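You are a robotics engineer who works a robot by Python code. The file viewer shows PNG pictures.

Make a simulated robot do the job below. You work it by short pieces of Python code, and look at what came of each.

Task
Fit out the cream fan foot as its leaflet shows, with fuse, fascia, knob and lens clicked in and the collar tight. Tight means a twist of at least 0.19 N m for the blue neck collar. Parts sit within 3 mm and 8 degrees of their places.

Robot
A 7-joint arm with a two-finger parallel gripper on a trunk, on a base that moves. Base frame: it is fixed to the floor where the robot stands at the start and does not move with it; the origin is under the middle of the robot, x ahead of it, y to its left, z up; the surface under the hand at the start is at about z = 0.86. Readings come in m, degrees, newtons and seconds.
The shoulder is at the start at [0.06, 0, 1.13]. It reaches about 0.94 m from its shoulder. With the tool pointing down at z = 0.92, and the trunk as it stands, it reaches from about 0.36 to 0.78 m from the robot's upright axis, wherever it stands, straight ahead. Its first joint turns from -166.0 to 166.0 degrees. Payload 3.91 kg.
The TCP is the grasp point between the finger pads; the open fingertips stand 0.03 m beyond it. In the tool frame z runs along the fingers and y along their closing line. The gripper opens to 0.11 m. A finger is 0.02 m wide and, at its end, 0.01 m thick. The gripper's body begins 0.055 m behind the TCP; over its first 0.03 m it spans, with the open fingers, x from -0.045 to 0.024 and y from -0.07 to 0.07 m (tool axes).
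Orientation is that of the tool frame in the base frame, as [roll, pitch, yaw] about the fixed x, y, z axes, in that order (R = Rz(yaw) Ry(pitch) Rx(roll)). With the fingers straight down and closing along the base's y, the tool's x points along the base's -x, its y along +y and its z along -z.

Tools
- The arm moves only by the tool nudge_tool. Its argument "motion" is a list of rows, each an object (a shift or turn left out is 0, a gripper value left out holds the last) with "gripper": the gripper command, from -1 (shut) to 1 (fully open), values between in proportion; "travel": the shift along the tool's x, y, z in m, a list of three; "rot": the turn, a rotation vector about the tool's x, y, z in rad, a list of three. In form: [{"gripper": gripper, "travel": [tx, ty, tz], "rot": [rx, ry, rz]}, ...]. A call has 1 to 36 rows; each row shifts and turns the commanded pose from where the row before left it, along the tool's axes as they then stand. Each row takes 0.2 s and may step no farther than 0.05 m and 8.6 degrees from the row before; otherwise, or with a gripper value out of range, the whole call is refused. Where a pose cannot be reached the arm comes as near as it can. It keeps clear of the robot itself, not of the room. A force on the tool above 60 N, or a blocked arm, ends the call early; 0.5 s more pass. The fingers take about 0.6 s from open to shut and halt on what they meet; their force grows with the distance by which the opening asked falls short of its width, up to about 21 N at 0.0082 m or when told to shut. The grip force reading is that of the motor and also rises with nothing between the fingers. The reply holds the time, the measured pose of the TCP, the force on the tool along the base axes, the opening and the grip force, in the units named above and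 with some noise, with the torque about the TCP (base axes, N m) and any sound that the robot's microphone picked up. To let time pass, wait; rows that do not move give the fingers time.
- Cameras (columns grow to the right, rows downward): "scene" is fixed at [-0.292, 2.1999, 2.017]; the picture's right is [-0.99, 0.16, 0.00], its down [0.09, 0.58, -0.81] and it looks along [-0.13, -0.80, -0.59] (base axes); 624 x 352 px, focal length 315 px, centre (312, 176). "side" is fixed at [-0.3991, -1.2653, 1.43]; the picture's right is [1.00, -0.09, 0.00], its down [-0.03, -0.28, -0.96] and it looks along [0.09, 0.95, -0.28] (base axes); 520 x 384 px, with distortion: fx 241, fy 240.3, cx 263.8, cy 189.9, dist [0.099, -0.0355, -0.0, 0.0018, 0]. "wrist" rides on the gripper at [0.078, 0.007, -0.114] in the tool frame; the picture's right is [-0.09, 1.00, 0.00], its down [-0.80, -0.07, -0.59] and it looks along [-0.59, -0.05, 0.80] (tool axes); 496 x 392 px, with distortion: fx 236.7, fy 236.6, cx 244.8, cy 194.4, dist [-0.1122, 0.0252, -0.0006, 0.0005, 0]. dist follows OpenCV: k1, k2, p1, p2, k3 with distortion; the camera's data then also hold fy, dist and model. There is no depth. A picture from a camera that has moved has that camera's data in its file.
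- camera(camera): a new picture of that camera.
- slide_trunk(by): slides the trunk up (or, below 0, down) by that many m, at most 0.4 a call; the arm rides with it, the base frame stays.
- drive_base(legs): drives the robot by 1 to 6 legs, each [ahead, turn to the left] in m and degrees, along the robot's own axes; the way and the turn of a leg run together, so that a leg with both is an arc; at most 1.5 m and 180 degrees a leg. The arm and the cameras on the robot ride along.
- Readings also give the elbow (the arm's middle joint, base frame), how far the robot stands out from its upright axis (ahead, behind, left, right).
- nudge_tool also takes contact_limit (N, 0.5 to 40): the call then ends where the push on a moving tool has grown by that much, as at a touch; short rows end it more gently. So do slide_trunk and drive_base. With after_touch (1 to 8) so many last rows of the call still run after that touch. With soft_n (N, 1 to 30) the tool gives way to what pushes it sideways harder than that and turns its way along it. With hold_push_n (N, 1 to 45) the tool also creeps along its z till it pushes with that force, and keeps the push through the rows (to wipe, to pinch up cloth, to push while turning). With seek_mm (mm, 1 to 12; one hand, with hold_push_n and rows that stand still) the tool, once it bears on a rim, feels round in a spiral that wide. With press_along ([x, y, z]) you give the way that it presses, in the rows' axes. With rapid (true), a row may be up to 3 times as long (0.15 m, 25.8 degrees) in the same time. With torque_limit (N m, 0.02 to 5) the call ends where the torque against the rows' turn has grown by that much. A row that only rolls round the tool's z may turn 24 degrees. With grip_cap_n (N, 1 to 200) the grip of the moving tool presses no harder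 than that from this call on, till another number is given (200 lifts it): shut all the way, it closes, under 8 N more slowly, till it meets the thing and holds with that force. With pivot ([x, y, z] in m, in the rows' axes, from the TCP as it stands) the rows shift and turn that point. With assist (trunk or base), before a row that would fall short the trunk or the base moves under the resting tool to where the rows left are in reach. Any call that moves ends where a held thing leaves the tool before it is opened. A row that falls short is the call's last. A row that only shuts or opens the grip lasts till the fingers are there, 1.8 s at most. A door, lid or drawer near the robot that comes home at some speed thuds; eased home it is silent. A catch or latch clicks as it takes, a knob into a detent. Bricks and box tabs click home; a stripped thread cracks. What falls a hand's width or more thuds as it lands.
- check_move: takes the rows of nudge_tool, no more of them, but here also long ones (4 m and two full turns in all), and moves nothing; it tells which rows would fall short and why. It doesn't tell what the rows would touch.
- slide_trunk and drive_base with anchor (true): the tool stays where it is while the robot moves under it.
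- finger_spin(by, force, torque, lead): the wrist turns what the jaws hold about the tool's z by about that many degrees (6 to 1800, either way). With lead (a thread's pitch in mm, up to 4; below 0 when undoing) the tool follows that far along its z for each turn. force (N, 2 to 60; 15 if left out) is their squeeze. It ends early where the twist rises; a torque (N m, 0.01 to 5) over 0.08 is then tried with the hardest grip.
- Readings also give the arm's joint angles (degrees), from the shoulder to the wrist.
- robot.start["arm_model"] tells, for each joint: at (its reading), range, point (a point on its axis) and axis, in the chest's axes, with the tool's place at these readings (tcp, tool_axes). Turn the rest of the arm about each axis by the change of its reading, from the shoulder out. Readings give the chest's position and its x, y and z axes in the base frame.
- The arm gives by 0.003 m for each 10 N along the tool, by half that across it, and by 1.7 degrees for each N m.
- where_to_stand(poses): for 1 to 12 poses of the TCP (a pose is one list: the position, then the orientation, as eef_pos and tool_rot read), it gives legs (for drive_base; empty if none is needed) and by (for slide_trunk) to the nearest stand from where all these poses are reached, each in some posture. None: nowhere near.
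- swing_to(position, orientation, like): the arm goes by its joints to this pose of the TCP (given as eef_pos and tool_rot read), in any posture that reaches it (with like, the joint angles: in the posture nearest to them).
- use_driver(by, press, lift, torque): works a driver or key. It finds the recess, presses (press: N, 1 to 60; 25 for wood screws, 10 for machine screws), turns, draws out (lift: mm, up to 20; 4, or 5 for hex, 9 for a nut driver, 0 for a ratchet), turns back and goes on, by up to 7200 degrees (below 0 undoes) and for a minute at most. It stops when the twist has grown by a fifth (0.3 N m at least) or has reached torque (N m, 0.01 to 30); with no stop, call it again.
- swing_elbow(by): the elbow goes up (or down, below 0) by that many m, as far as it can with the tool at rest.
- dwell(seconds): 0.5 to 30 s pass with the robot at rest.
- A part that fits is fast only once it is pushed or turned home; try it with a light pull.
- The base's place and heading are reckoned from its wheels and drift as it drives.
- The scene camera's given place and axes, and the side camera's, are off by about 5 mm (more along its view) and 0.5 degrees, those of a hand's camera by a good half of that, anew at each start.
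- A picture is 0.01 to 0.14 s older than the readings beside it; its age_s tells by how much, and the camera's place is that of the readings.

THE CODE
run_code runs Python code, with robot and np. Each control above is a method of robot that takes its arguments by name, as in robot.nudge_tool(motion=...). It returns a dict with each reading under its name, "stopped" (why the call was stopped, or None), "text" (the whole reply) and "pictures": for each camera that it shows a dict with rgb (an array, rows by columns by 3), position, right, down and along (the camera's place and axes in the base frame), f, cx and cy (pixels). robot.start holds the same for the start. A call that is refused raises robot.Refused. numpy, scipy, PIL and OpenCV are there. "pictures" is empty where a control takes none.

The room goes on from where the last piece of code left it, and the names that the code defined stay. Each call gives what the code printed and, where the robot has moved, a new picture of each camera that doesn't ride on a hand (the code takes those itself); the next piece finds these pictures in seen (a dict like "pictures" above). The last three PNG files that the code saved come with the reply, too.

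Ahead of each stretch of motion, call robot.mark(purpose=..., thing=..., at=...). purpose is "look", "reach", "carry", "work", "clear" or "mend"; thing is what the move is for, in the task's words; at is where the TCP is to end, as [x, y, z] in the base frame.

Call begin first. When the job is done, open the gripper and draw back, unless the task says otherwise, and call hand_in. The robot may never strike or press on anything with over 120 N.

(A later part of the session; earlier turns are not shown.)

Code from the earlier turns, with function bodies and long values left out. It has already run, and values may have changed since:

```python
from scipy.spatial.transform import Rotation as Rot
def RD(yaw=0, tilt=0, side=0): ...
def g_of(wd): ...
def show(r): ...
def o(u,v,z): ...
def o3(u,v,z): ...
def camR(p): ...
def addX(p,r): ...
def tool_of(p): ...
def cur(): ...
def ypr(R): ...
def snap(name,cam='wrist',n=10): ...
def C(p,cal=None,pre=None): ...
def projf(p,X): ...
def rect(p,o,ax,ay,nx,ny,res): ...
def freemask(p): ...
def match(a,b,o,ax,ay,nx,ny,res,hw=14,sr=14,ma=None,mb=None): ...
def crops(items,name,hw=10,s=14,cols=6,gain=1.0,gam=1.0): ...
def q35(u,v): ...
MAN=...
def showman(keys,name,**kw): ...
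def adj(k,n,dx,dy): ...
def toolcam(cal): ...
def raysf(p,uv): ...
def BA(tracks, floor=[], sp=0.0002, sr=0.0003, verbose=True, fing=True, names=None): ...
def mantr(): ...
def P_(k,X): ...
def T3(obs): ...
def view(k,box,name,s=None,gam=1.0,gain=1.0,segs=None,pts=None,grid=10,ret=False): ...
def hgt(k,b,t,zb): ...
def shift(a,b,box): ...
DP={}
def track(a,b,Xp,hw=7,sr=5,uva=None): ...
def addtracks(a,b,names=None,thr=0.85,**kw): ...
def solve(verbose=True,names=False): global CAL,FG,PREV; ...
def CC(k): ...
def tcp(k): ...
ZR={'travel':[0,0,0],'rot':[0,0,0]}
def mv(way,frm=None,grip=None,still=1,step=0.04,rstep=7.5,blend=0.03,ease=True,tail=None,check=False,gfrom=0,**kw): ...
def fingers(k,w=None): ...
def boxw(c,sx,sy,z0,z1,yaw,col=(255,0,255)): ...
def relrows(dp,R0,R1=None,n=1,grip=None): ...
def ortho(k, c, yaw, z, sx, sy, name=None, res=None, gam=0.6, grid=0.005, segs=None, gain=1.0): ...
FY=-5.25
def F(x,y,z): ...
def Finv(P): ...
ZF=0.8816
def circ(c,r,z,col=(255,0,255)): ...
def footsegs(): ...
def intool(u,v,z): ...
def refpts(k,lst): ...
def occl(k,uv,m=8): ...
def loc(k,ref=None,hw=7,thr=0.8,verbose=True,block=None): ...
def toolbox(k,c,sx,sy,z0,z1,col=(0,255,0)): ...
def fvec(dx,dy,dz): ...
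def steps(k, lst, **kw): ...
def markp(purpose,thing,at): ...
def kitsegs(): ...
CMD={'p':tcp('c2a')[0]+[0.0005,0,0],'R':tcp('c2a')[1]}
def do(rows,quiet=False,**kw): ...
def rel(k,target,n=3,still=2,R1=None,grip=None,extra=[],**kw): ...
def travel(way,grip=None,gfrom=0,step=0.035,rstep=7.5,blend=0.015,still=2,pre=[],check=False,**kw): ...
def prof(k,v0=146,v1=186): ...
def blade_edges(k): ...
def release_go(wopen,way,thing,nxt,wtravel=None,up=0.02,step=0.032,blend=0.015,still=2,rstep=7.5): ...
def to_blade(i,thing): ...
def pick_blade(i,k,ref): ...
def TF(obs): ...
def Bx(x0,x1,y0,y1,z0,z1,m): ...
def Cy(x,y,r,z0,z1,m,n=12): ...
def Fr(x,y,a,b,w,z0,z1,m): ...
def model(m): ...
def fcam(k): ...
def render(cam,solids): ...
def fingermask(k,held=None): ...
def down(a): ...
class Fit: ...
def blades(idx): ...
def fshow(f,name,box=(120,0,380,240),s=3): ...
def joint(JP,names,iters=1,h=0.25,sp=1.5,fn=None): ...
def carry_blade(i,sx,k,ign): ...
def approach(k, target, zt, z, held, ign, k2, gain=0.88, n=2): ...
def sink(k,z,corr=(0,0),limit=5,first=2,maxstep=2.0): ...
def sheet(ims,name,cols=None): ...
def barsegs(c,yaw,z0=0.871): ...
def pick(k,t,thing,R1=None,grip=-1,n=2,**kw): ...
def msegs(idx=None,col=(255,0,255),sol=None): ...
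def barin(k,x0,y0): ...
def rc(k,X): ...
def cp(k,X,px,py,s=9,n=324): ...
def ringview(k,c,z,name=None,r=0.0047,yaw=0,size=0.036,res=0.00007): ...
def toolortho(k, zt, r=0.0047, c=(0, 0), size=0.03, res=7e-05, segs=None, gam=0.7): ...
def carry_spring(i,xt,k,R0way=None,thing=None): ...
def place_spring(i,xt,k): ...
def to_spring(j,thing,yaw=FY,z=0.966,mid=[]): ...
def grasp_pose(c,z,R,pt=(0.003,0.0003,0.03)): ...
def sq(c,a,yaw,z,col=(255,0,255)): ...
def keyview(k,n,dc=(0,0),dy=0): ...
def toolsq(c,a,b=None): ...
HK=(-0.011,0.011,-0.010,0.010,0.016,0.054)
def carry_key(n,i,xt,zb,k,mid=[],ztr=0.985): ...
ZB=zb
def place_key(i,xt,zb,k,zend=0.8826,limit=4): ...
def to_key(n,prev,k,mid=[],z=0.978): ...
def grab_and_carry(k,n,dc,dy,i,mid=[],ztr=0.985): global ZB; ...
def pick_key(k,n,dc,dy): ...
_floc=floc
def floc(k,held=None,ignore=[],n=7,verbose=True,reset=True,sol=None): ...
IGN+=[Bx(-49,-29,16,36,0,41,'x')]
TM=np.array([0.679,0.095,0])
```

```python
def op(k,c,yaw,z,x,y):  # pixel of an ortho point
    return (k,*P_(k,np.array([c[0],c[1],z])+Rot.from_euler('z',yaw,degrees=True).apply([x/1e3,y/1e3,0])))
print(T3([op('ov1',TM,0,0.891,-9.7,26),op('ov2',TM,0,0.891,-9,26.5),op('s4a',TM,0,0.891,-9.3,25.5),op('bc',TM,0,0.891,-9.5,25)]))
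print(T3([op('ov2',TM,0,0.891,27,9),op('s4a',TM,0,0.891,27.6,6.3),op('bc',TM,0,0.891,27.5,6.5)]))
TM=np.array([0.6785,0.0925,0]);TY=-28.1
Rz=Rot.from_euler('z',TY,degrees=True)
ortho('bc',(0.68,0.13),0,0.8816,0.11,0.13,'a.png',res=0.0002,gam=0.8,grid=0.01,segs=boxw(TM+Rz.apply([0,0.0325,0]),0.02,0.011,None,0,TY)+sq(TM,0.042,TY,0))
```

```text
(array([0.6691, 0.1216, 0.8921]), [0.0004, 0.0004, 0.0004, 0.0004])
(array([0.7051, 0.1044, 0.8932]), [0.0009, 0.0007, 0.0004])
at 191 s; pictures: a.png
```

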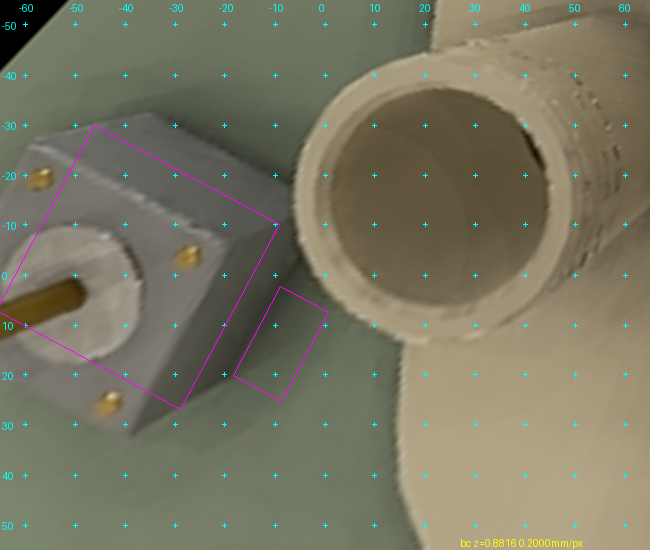

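```python
TM=np.array([0.678,0.0935,0]);e=CMD['p']
r=release_go(0.024,[(e*[1,1,0]+[0.001,-0.005,0.988],RD(FY-1)),(TM+[0,0.006,0.988],RD(TY)),(TM+[0,0,0.950],RD(TY)),(TM+[0,0,0.930],RD(TY))],'green key','timer',wtravel=0.056,up=0.025,step=0.028,blend=0.012)
snap('ta');print(tcp('ta')[0])
sheet([ortho('ta',TM,TY,0.892,0.064,0.064,res=0.00011,gam=0.7,segs=sq(TM,0.042,TY,0)),ortho('ta',TM,TY,0.871,0.064,0.064,res=0.00011,gam=0.7,segs=sq(TM,0.042,TY,0))],'a.png')
```

```text
opened 0.0242 [0.8, -0.9, 0.3]
t=194.9 pos=[0.6776 0.0935 0.93  ] ypr=[-27.96   0.29   0.1 ] F=[0.4, 0.3, 0.5] T=[0.01, 0.04, 0.01] w=0.0559 grip=0.1 | act-cmd [-0.4 -0.  -0. ] [ 0.1  -0.29  0.14]
    mean force: [-0.03, -0.16, -0.18]
[0.6776 0.0937 0.9295]
at 195 s; pictures: scene, side, a.png
```

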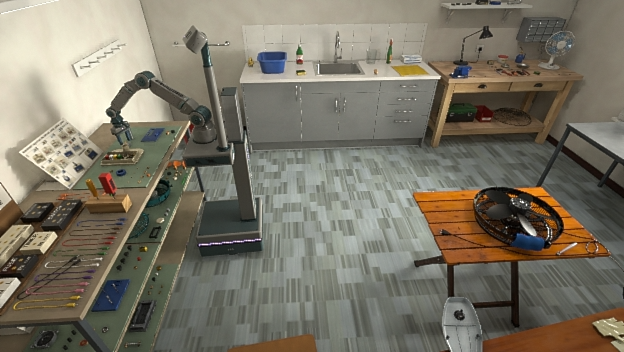

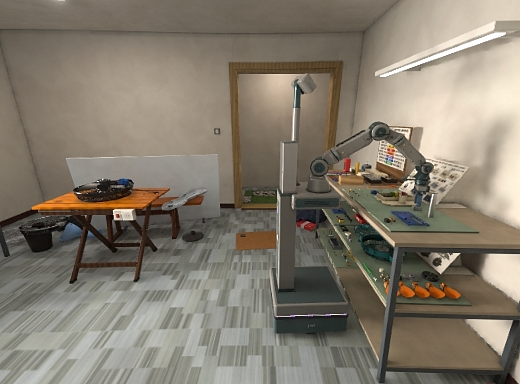

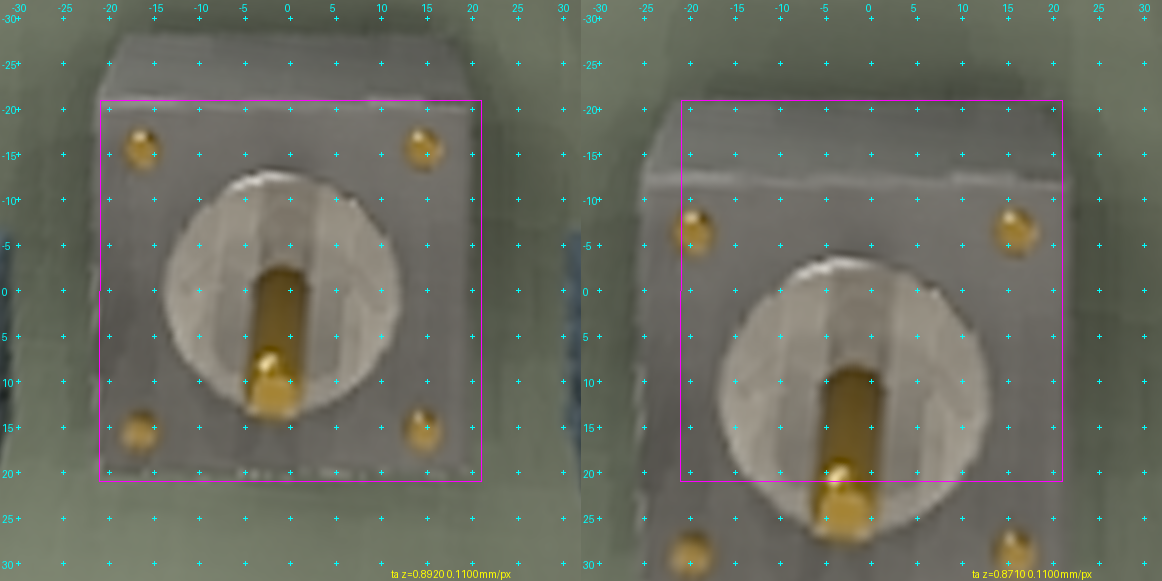

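```python
r=pick('ta',TM+Rz.apply([-0.0001,-0.0011,0])+[0,0,0.911],'timer')
snap('tb');ZB=(tcp('tb')[0][2]+r['eef_pos'][2])/2-0.871;print(ZB)
HT=(-0.023,0.023,-0.022,0.022,0.0,0.042)
if r['gripper_width']>0.039:
    t=F(-91.05,17.7,0.943);markp('carry','timer',t-[0,0,0.021]);p0=CMD['p']
    travel([(p0+[0,0,0.05],CMD['R']),(p0+[-0.004,0.008,0.088],RD(TY+1)),(t*[1,1,0]+[0.003,-0.008,0.995],RD(FY)),(t+[0,0,0.02],RD(FY)),(t,RD(FY))],step=0.027,blend=0.012)
    snap('tc');f=floc('tc',HT,IGN)
    sheet([toolortho('tc',ZB-0.0212,size=0.06,res=0.00011,segs=toolsq((0,0.0002),0.042)),toolortho('tc',ZB,size=0.06,res=0.00011,segs=toolsq((0,0.0002),0.042))],'a.png')
```

```text
shift [ -0.2  -1.1 -18.5]
t=196.7 pos=[0.6789 0.0935 0.9123] ypr=[-27.97   0.29   0.11] F=[0.7, 0.4, 0.7] T=[0.01, 0.0, 0.03] w=0.0409 grip=21.0 | act-cmd [1.3 1.2 0.8] [ 0.08 -0.22  0.09]
    mean force: [-0.21, -0.04, 0.01]
0.04127795660759925
t=200.2 pos=[0.5991 0.2978 0.9417] ypr=[-5.51 -0.03 -0.22] F=[0.3, -0.5, -0.8] T=[0.03, 0.01, 0.0] w=0.0409 grip=20.8 | act-cmd [ 1.  -0.3 -1.3] [-0.22  0.03 -0.26]
    mean force: [-0.01, -0.11, -0.32]
floc tc: fit 0.75 last [ 0. -0. -0.] corr [-1.05  0.14 -0.21] [ 0.04 -0.06 -0.05] | tcp [-90.9923  18.213    0.9422] at z_t=40: [-90.89  18.07] [-5.56  0.13 -0.22]
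at 200 s; pictures: scene, side, a.png
```

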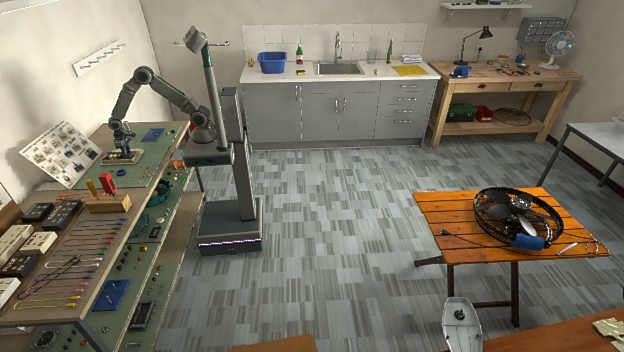

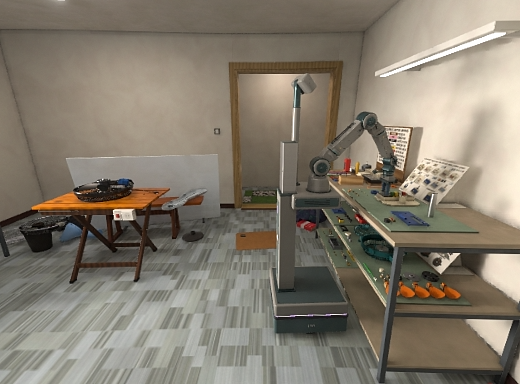

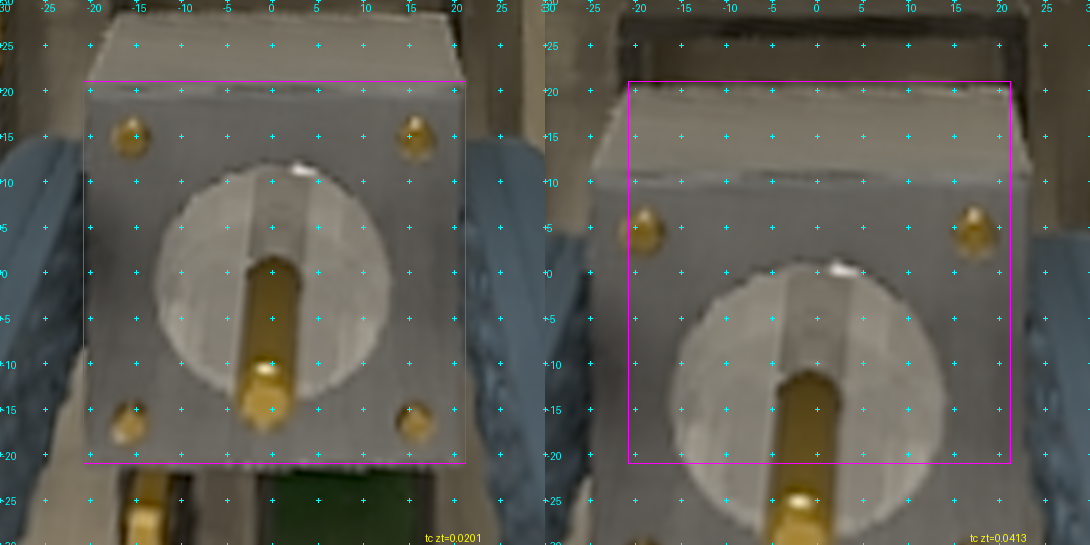

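```python
def place(k,tg,zb,zmouth,zend,held,limit=4,tol=1.2):
    tg=np.array(tg);e,R=tcp(k);q=Finv(e+R.apply([0,0,zb]));d=(tg-q[:2])*0.8;dz=(zmouth-q[2])*1e3;print(d,dz);n=max(1,int(np.ceil((-dz-3)/3)))
    r=steps(k,[(d[0]*0.6,d[1]*0.6,-1.5),(d[0]*0.4,d[1]*0.4,-1.5)]+[(0,0,(dz+3)/n)]*n+[(0,0,0)]*2,contact_limit=limit)
    snap(k+'2');floc(k+'2',held,IGN);e,R=tcp(k+'2');q=Finv(e+R.apply([0,0,zb]));err=q[:2]-tg;print('error',err.round(2),'bottom',q[2])
    if r['stopped'] or np.abs(err).max()>tol or zend is None: return r
    r=sink(k+'2',zend+zb-0.0005,-err*0.7*(np.abs(err)>0.2),limit=limit);snap(k+'3');floc(k+'3',held,IGN,n=5);e,R=tcp(k+'3');q=Finv(e+R.apply([0,0,zb]));print('end error',(q[:2]-tg).round(2),'bottom above floor mm',(q[2]-ZF)*1e3);return r
r=place('tc',(-91.75,17.7),ZB,0.8928,0.8822,HT)
```

```text
[-0.6921 -0.2898] -8.14958084675743
t=201.6 pos=[0.5975 0.2977 0.9345] ypr=[-5.53  0.   -0.18] F=[0.1, 0.5, 0.0] T=[-0.05, 0.0, -0.02] w=0.0409 grip=21.0 | act-cmd [-0.2 -0.1  0.1] [-0.12 -0.01 -0.21]
    mean force: [0.06, 0.44, -0.58]
floc tc2: fit 0.76 last [-0.  0. -0.] corr [-0.16 -0.28 -0.98] [ 0.   -0.09  0.02] | tcp [-91.4651  17.4186   0.9342] at z_t=40: [-91.31  17.32] [-5.53  0.21 -0.16]
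error [ 0.45 -0.38] bottom 0.8929662874207962
t=204.0 pos=[0.5984 0.298  0.9237] ypr=[-5.47 -0.01 -0.18] F=[0.0, -0.1, 0.5] T=[-0.02, 0.01, -0.04] w=0.0409 grip=20.8 | act-cmd [ 1.  -0.1  0.5] [-0.1   0.   -0.11]
    mean force: [-0.48, -1.02, -0.22]
floc tc3: fit 0.74 last [0. 0. 0.] corr [-0.99  0.74 -0.55] [ 0.03 -0.07 -0.03] | tcp [-91.7567  18.4043   0.9236] at z_t=40: [-91.63  18.31] [-5.48  0.17 -0.15]
end error [0.12 0.61] bottom above floor mm 0.739838211294308
at 204 s; pictures: scene, side
```

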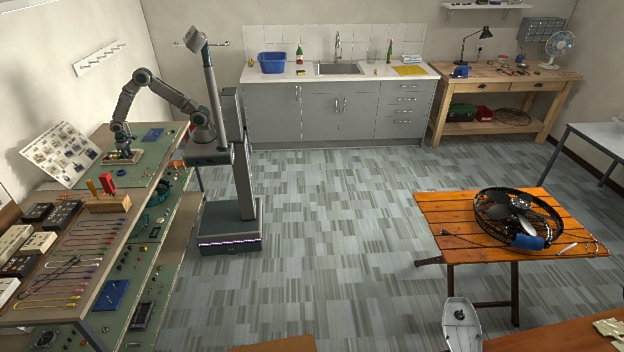

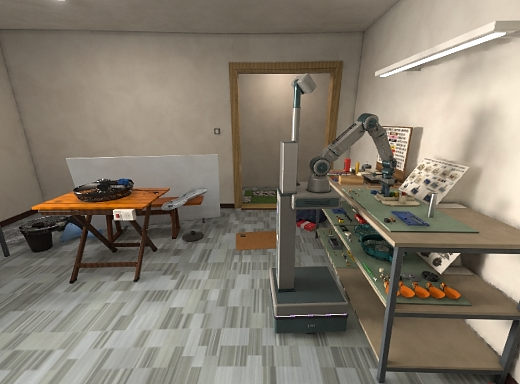

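```python
FU=np.array([0.44,-0.057,0])
print(T3([('W0',80+392/10-.5,110+452/10-.5),('p4a',1472/3.2,238/3.2),('ov2',*q35(955,797))]))
print('knob',T3([('W0',80+243/10-.5,110+262/10-.5),('ov2',*q35(894,812))]))
sheet([view('p4a',(430,45,496,105),None,s=8,gam=0.7,ret=True),view('W0',(100,135,144,175),None,s=12,gam=0.7,ret=True),view('tc3',(130,95,215,200),None,s=4.6,gam=0.7,ret=True)],'a.png')
```

```text
(array([ 0.4325, -0.0607,  0.8795]), [0.0007, 0.0014, 0.0008])
knob (array([ 0.3944, -0.0708,  0.8812]), [0.0016, 0.0016])
at 204 s; pictures: a.png
```

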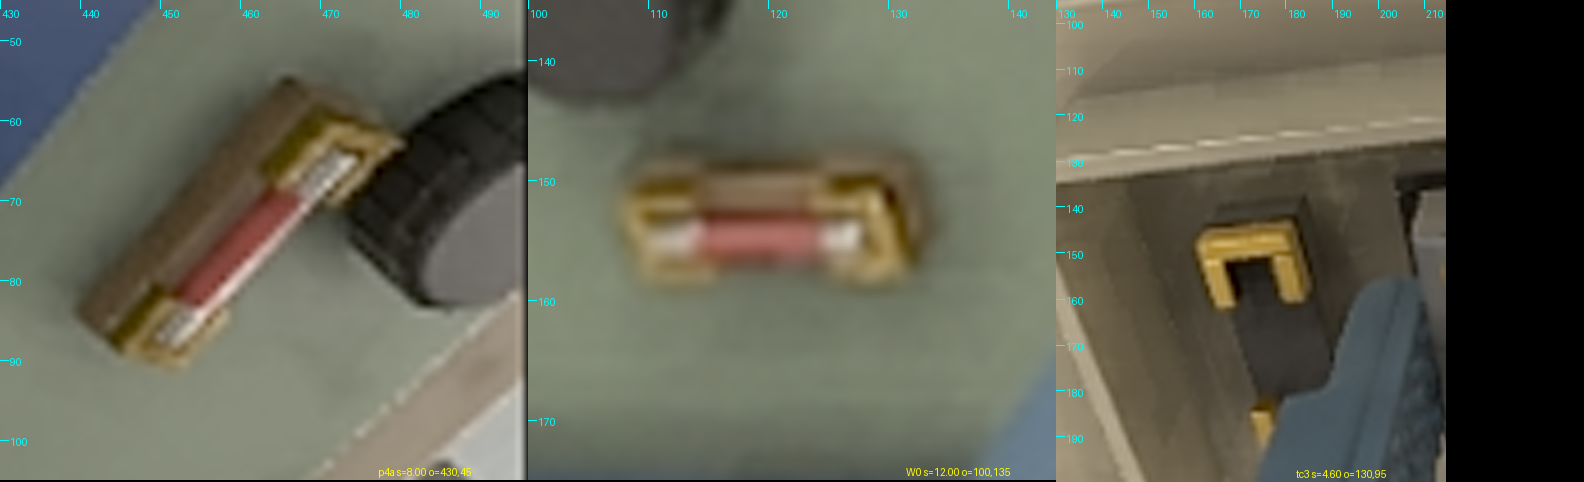

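```python
FU=np.array([0.4325,-0.0607,0]);RF=RD(-95.4,-25);COR=np.array([-0.0097,0.0002,0.03])
def fwd(yaw): return np.array([np.cos(np.radians(yaw)),np.sin(np.radians(yaw)),0])
gF=FU+0.0032*fwd(-95.4)+[0,0,0.8794]-RF.apply(COR);print(gF)
e=CMD['p'];way=[(e*[1,1,0]+[-0.003,-0.005,0.975],RD(FY-1)),(gF*[1,1,0]+[0.003,0.006,0.968],RF),(gF+[0,0,0.035],RF),(gF+[0,0,0.016],RF)]
travel([(e+[0,0,0.04],CMD['R'])]+way,check=True)
r=release_go(0.0445,way,'timer','fuse',wtravel=0.011,up=0.04,step=0.032,blend=0.012)
snap('fa');print(tcp('fa')[0])
def holdsegs(c,yaw,z0):
    o=boxw(c,0.039,0.0134,None,z0+0.0125,yaw)
    for s_ in (-1,1): o+=boxw(c+s_*0.01425*fwd(yaw),0.0105,0.0134,None,z0+0.0125,yaw)
    return o
sheet([ortho('fa',FU,-95.4,0.8835,0.056,0.04,res=0.00008,gam=0.7,segs=holdsegs(FU,-95.4,0.871)),view('fa',(130,60,400,240),None,s=3.5,gam=0.8,grid=20,ret=True,segs=fingers('fa'))],'a.png')
```

```text
[ 0.4316 -0.0677  0.9107]
19 every row is in reach
opened 0.0442 [-0.4, 0.6, 0.1]
t=208.7 pos=[ 0.4325 -0.068   0.9257] ypr=[-95.24   2.42  25.07] F=[0.4, 0.5, -0.2] T=[0.01, 0.01, -0.03] w=0.0115 grip=0.0 | act-cmd [ 0.9 -0.3 -0.9] [ 0.18 -0.2   0.08]
    mean force: [-0.11, -0.25, -0.67]
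[ 0.4323 -0.0677  0.9252]
at 209 s; pictures: scene, side, a.png
```

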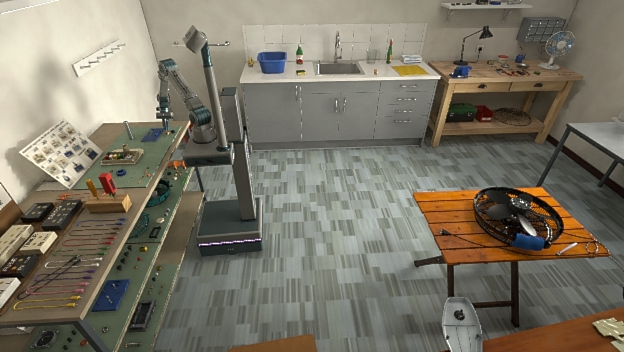

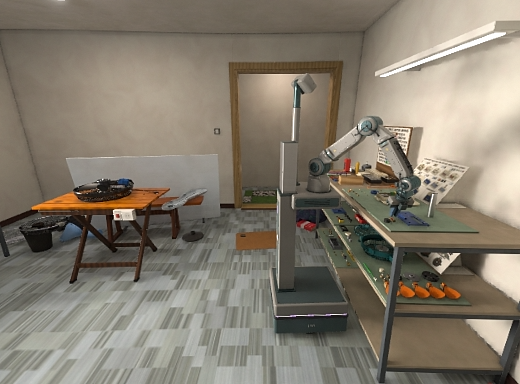

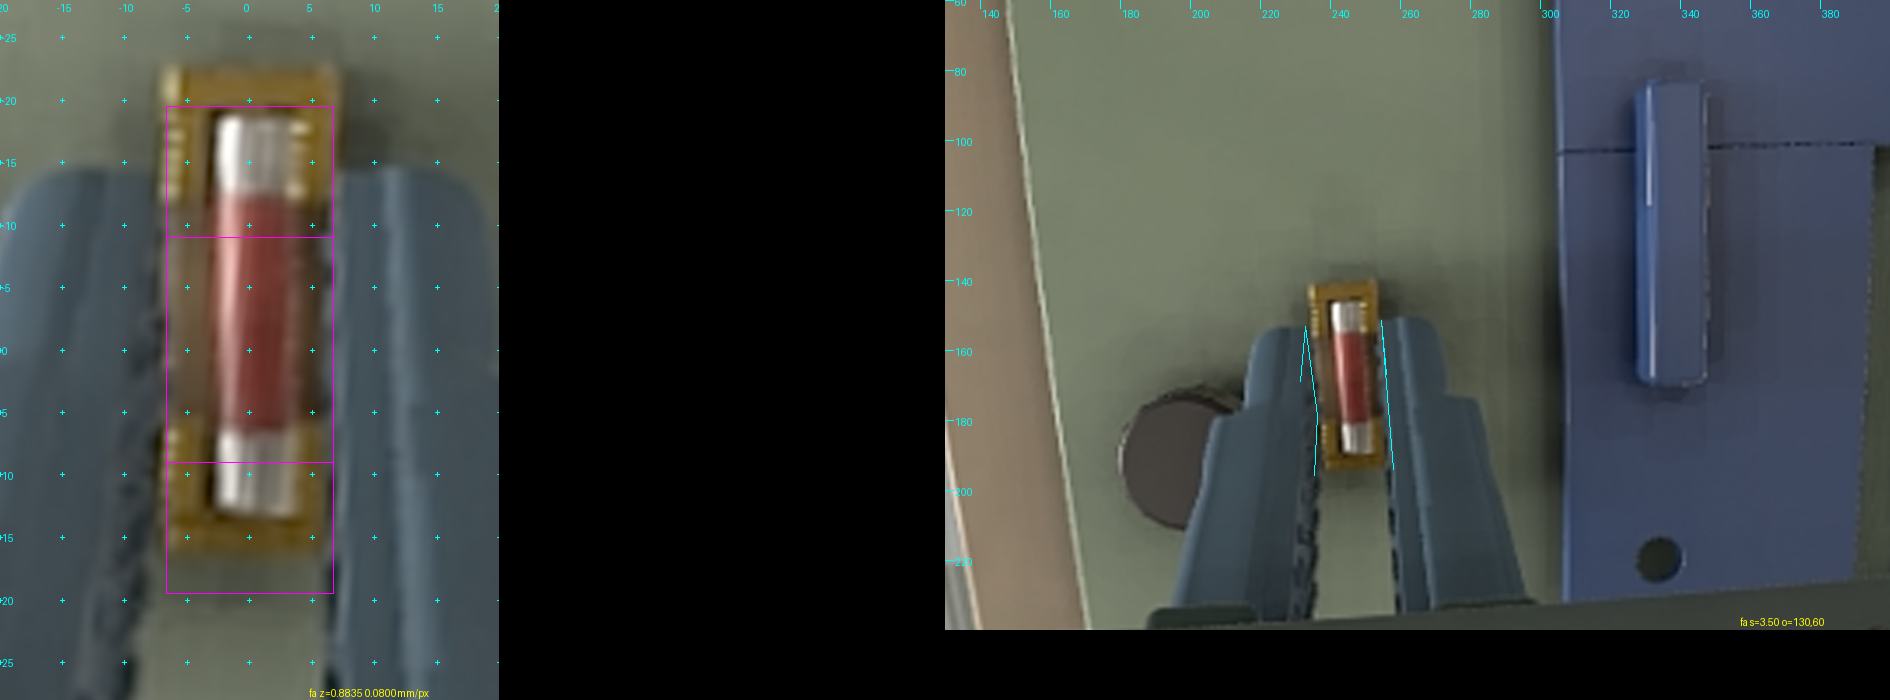

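```python
FU=FU-0.003*fwd(-95.4)+0.0003*fwd(-5.4);e,R=tcp('fa');g=FU+0.0032*fwd(-95.4)+[0,0,0.8794]-R.apply(COR);dp=g-e;print(dp)
markp('reach','fuse',g)
rows=relrows([dp[0],dp[1],-0.005],R,n=2,grip=0.0105)+relrows([0,0,dp[2]+0.005+0.002],R,n=3)+relrows([0,0,-0.0045],R,n=4)+[dict(ZR)]
r=do(rows,contact_limit=2.5)
snap('fb');e,R=tcp('fb');print(e,'corner',e+R.apply(COR))
sheet([ortho('fb',FU,-95.4,0.8835,0.056,0.04,res=0.00008,gam=0.7,segs=holdsegs(FU,-95.4,0.871)+[(np.array([e+R.apply(COR+[0,s_*0.008,0]) for s_ in (-1,1)]),(0,255,0))])],'a.png')
```

```text
[-0.0002  0.0028 -0.0145]
t=211.3 pos=[ 0.431  -0.065   0.9086] ypr=[-95.26   2.44  25.05] F=[0.2, 0.3, 0.8] T=[0.0, -0.05, 0.01] w=0.0115 grip=0.0 | act-cmd [-0.7  0.1 -0.7] [ 0.12 -0.16  0.04]
    stopped in row 10: the force on the tool changed by as much as was asked; the commanded pose now lies on the row's line, as far along as the tool got
[ 0.4304 -0.0652  0.9079] corner [ 0.4311 -0.0613  0.8766]
at 211 s; pictures: scene, side, a.png
```

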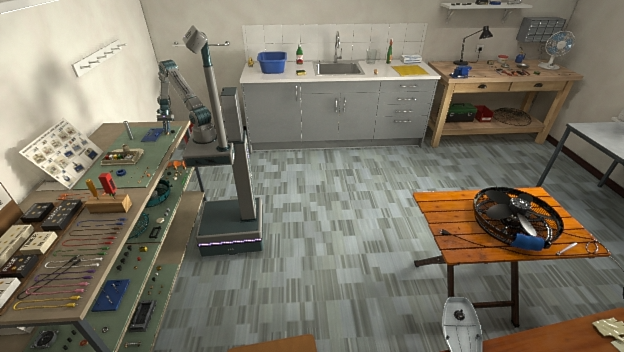

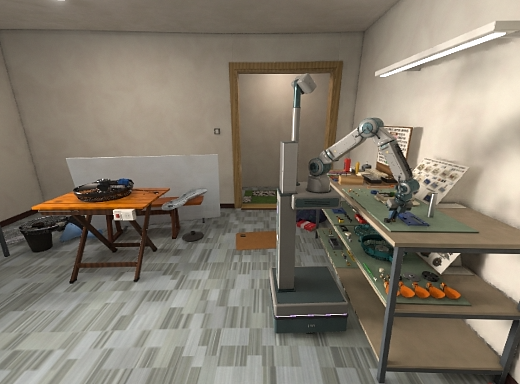

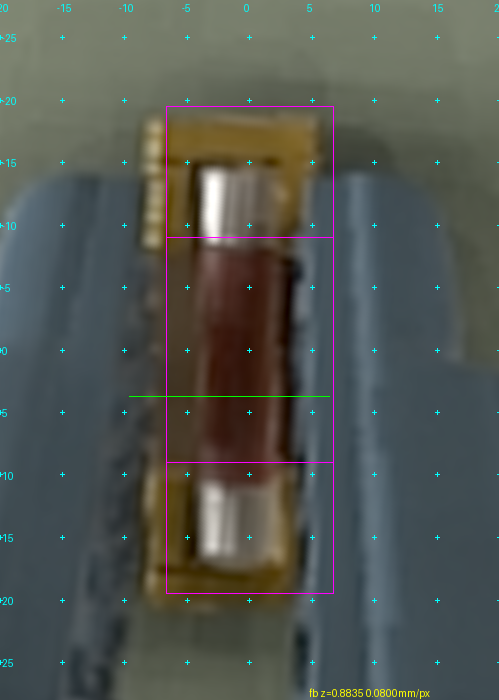

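```python
e,R=tcp('fb')
r=do(relrows([0.0002,-0.0004,0.0012],R)+[dict(ZR),{'gripper':g_of(0.0003)}])
snap('fc');e,R=tcp('fc');print(e,'corner',e+R.apply(COR))
sheet([ortho('fc',FU,-95.4,0.8825,0.056,0.04,res=0.00008,gam=0.7,segs=holdsegs(FU,-95.4,0.871)+[(np.array([e+R.apply(COR+[0,s_*0.008,0]) for s_ in (-1,1)]),(0,255,0))])],'a.png')
```

```text
t=212.2 pos=[ 0.4326 -0.065   0.9091] ypr=[-95.27   2.43  25.02] F=[-1.2, 0.5, 1.1] T=[0.0, 0.01, 0.02] w=0.0053 grip=21.0 | act-cmd [ 1.3  0.4 -0.7] [ 0.06 -0.1   0.02]
    mean force: [-0.76, 0.11, 0.36]
[ 0.4311 -0.064   0.9083] corner [ 0.4318 -0.0601  0.877 ]
at 212 s; pictures: scene, side, a.png
```

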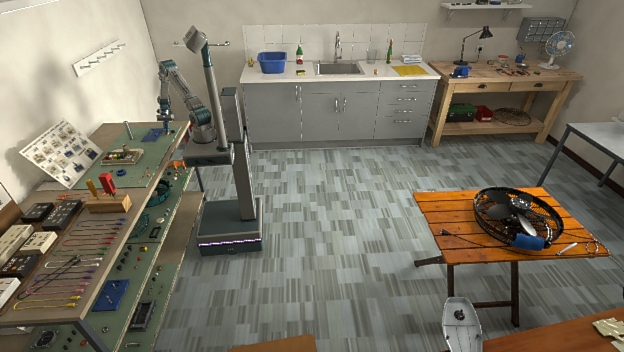

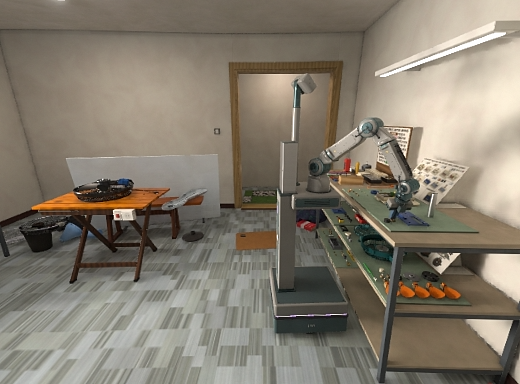

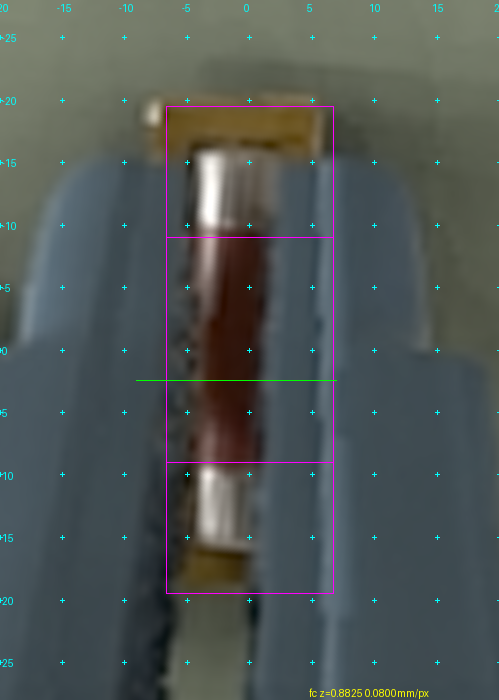

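```python
PF=R.inv().apply(FU-0.0012*fwd(-5.4)+[0,0,0.8806]-e);print(PF)
RF2=RD(FY,-25);t=F(-91.1,-27.93,0.9035)-RF2.apply(PF);markp('carry','fuse',t-[0,0,0.011]);p0=CMD['p']
r=travel([(p0+[0,0,0.025],CMD['R']),(p0+[0.004,0.008,0.06],RD(-91,-25)),(t*[1,1,0]+[-0.004,-0.006,0.972],RF2),(t+[0,0,0.02],RF2),(t,RF2)],step=0.03,blend=0.012)
IGN+=[Bx(-113,-69,-4,40,0,22.5,'x'),Cy(-91,18,4,0,43,'x')]
HF=(-0.02,0.012,-0.004,0.004,0.015,0.04)
snap('fd');f=floc('fd',HF,IGN);e,R=tcp('fd');c=e+R.apply(PF);print('fuse',Finv(c))
def fusev(k):
    e,R=tcp(k);c=e+R.apply(PF);return ortho(k,c,FY,c[2],0.056,0.04,res=0.00008,gam=0.7,segs=boxw(c,0.032,0.0063,None,0,FY))
sheet([fusev('fd'),view('fd',(130,40,400,240),None,s=3.5,gam=0.7,grid=20,ret=True)],'a.png')
```

```text
[-0.006   0.0001  0.0278]
t=216.1 pos=[0.5998 0.2543 0.9319] ypr=[ -5.   -24.44   2.09] F=[0.2, 0.3, -0.4] T=[0.01, 0.0, -0.01] w=0.0053 grip=20.8 | act-cmd [-0.4  2.3  0.6] [-0.03 -0.46  0.24]
    mean force: [0.17, -0.06, 0.04]
floc fd: fit 0.63 last [-0.  0. -0.] corr [ 0.15 -1.04 -0.96] [0.03 0.12 0.03] | tcp [-85.3254 -25.9592   0.9312] at z_t=40: [-102.04  -26.01] [ -4.97 -24.6    2.12]
fuse [-91.513  -25.8779   0.9035]
at 216 s; pictures: scene, side, a.png
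```

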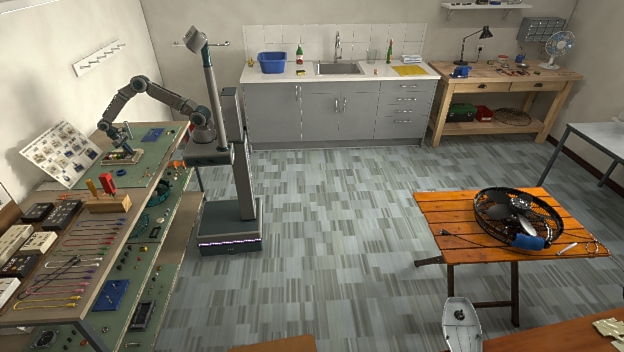

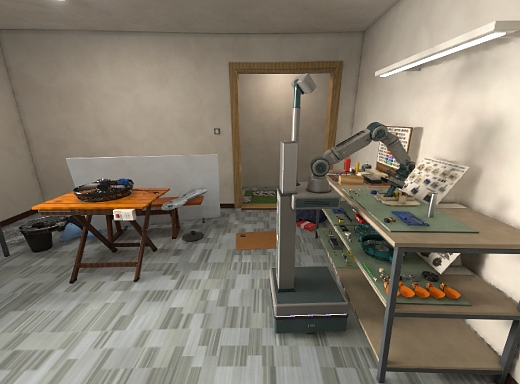

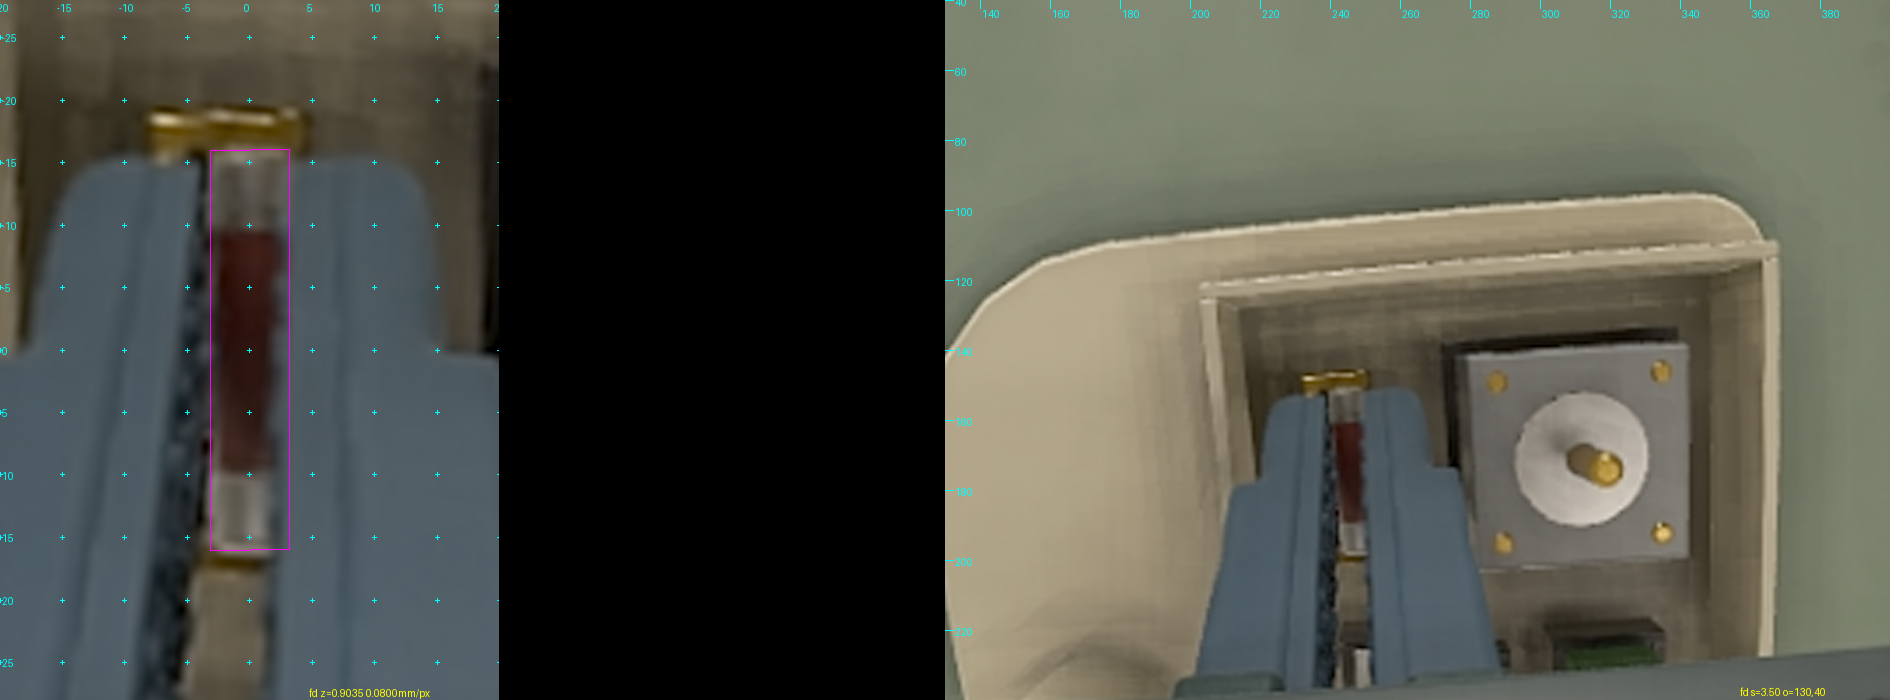

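```python
def where(k,P):
    e,R=tcp(k);return Finv(e+R.apply(P))
def lineup(k,k2,P,tg,z,held,limit=4,gain=0.8):
    q=where(k,P);d=(np.array(tg)-q[:2])*gain;dz=(z-q[2])*1e3;a=max(dz/3,-1.5);n=max(1,int(np.ceil((-dz+2*a)/3)))
    r=steps(k,[(d[0]*0.6,d[1]*0.6,a),(d[0]*0.4,d[1]*0.4,a)]+[(0,0,(dz-2*a)/n)]*n+[(0,0,0)]*2,contact_limit=limit)
    snap(k2);floc(k2,held,IGN);q=where(k2,P);err=q[:2]-tg;print('error',err.round(2),'z',q[2].round(4));return r,err
r,err=lineup('fd','fe',PF,(-91.1,-27.93),0.8995,HF)
if np.abs(err).max()<1.1 and not r['stopped']:
    r=sink('fe',tcp('fe')[0][2]-(where('fe',PF)[2]-0.8915),-err*0.7*(np.abs(err)>0.2),limit=5,maxstep=1.2);snap('ff');floc('ff',HF,IGN);print(where('ff',PF));sheet([fusev('ff')],'a.png')
```

```text
t=217.3 pos=[0.5998 0.2521 0.9282] ypr=[ -5.02 -24.49   2.12] F=[0.2, 0.2, 0.7] T=[0.01, 0.0, -0.02] w=0.0053 grip=20.9 | act-cmd [-0.4  0.9  0.7] [-0.   -0.3   0.15]
    mean force: [0.11, -0.13, -0.14]
floc fe: fit 0.64 last [0. 0. 0.] corr [ 0.68 -1.01 -0.31] [0.01 0.07 0.03] | tcp [-84.6806 -28.3396   0.9278] at z_t=40: [-101.43  -28.36] [ -5.01 -24.64   2.16]
error [ 0.21 -0.31] z 0.9
t=219.5 pos=[0.5998 0.2519 0.9235] ypr=[ -4.96 -24.5    2.14] F=[-0.2, -0.3, -0.6] T=[0.02, 0.01, 0.03] w=0.0053 grip=20.9 | act-cmd [-0.1  0.2  4.3] [ 0.04 -0.21  0.16]
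    stopped in row 8: the force on the tool changed by as much as was asked; the commanded pose now lies on the row's line, as far along as the tool got
floc ff: fit 0.63 last [-0.  0. -0.] corr [ 0.37 -0.54  0.67] [0.02 0.08 0.  ] | tcp [-84.8701 -28.0817   0.9239] at z_t=40: [-101.58  -28.14] [ -4.92 -24.59   2.11]
[-91.0509 -27.9975   0.8961]
at 219 s; pictures: scene, side, a.png
```

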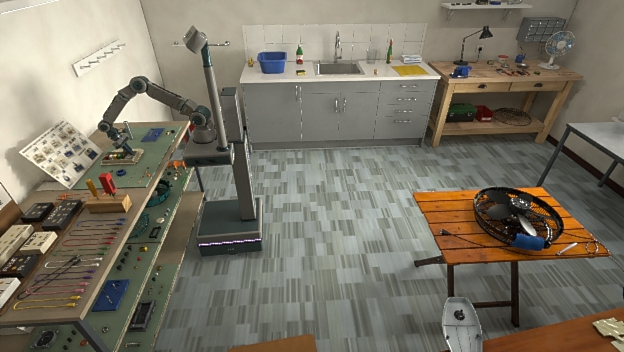

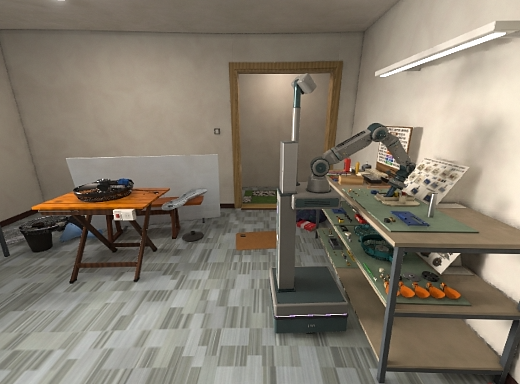

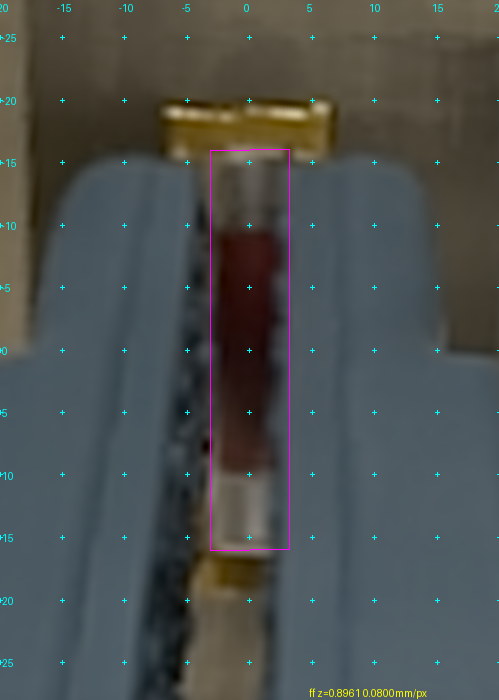

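```python
markp('work','fuse (press it into the clips)',tcp('ff')[0]-[0,0,0.004])
r=steps('ff',[(-0.35,0,0),(0,0,-0.8),(0,0,-0.8),(0,0,-0.8),(0,0,-0.8),(0,0,-0.8),(0,0,-0.8),(0,0,-0.8),(0,0,-0.6),(0,0,0),(0,0,0),(0,0,0)],contact_limit=12)
snap('fg');floc('fg',HF,IGN);print(where('fg',PF));sheet([fusev('fg')],'a.png')
```

```text
t=222.0 pos=[0.6011 0.2516 0.9213] ypr=[ -5.   -24.39   2.19] F=[1.4, 0.8, 6.9] T=[0.0, 0.0, -0.01] w=0.0053 grip=21.1 | act-cmd [ 1.6 -0.4  4. ] [ 0.07 -0.27  0.06]
    mean force: [1.29, 0.77, 7.41]
    heard: snap
floc fg: fit 0.63 last [ 0. -0.  0.] corr [-0.86 -0.41 -0.11] [0.02 0.12 0.01] | tcp [-84.8189 -28.1693   0.9212] at z_t=40: [-101.48  -28.13] [ -4.98 -24.51   2.23]
[-90.9653 -28.0273   0.8934]
at 222 s; pictures: scene, side, a.png
```

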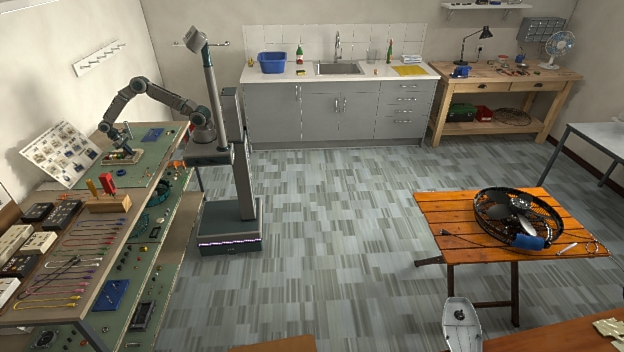

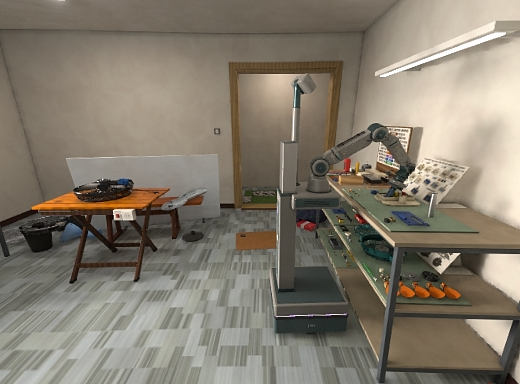

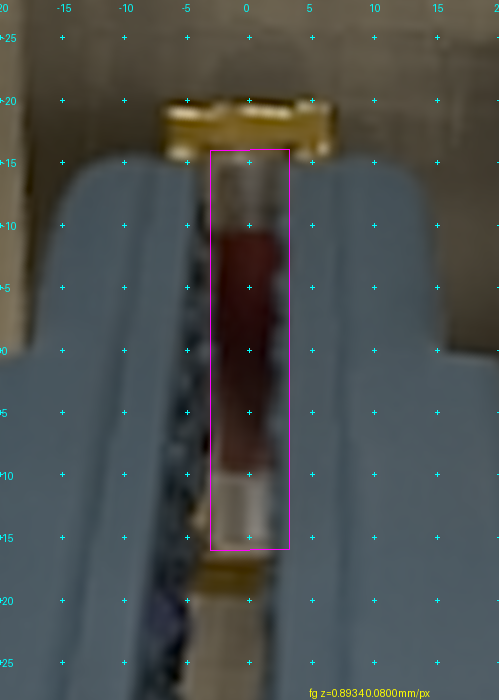

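```python
markp('work','fuse (light pull)',tcp('fg')[0]+[0,0,0.001])
r=steps('fg',[(0,0,1.6),(0,0,1.4),(0,0,1.0),(0,0,0.6),(0,0,0),(0,0,0),(0,0,0)])
snap('fh');floc('fh',HF,IGN);print(where('fh',PF))
```

```text
t=223.5 pos=[0.6003 0.2514 0.9216] ypr=[ -4.95 -24.35   2.18] F=[2.5, 2.9, -5.2] T=[0.05, -0.12, 0.0] w=0.0053 grip=21.1 | act-cmd [ 0.3 -0.4 -1.8] [ 0.05 -0.24  0.1 ]
    mean force: [2.66, 2.2, -4.67]
floc fh: fit 0.62 last [-0.  0.  0.] corr [ 0.24 -0.25 -0.2 ] [0.03 0.09 0.03] | tcp [-84.9412 -28.1985   0.9215] at z_t=40: [-101.53  -28.15] [ -4.96 -24.39   2.24]
[-91.0321 -28.0487   0.8937]
at 224 s; pictures: scene, side
```

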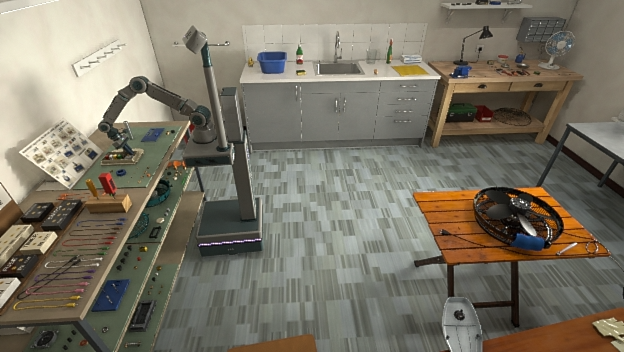

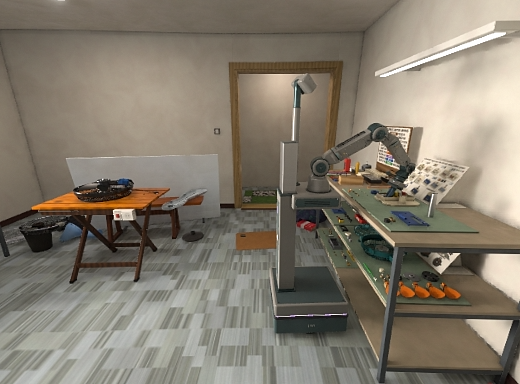

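```python
markp('clear','fuse',tcp('fh')[0])
r=steps('fh',[(0.3,0.3,-1.3),(0,0,0,9.5)])
FA=np.array([0.535,-0.043,0])
print('lens hole',T3([('fa',130+(1659-945)/3.5,60+560/3.5),('p4a',1443/3.2,65/3.2),('W0',80+278/10-.5,110+760/10-.5)]))
print('shaft hole',T3([('p4a',1104/3.2,360/3.2),('p4b',150+(1199-625)/2.5,60+340/2.5),('ov1',*MAN['fhole']['ov1']),('ov2',*MAN['fhole']['ov2']),('W0',*MAN['fhole']['W0'])]))
print('handle top end',T3([('fa',130+(1676-945)/3.5,60+82/3.5),('p4a',1258/3.2,335/3.2),('ov1',*q35(76,199))]))
sheet([ortho(k,FA,-5.4,0.879,0.13,0.23,res=0.00026,gam=0.7,grid=0.01) for k in ['fa','p4a','ov1','W0']],'a.png',2)
```

```text
t=224.3 pos=[0.6008 0.2509 0.9213] ypr=[ -5.03 -24.81   2.39] F=[-0.5, 0.5, 0.4] T=[0.03, -0.04, 0.04] w=0.0087 grip=0.0 | act-cmd [ 0.3 -1.  -0.1] [ 0.21  0.28 -0.07]
lens hole (array([ 0.4932, -0.1106,  0.8785]), [0.0009, 0.0002, 0.0008])
shaft hole (array([0.5565, 0.0129, 0.8786]), [0.0004, 0.0012, 0.0001, 0.0007, 0.0004])
handle top end (array([ 0.5045, -0.012 ,  0.8881]), [0.0012, 0.0017, 0.001])
at 224 s; pictures: scene, side, a.png
```

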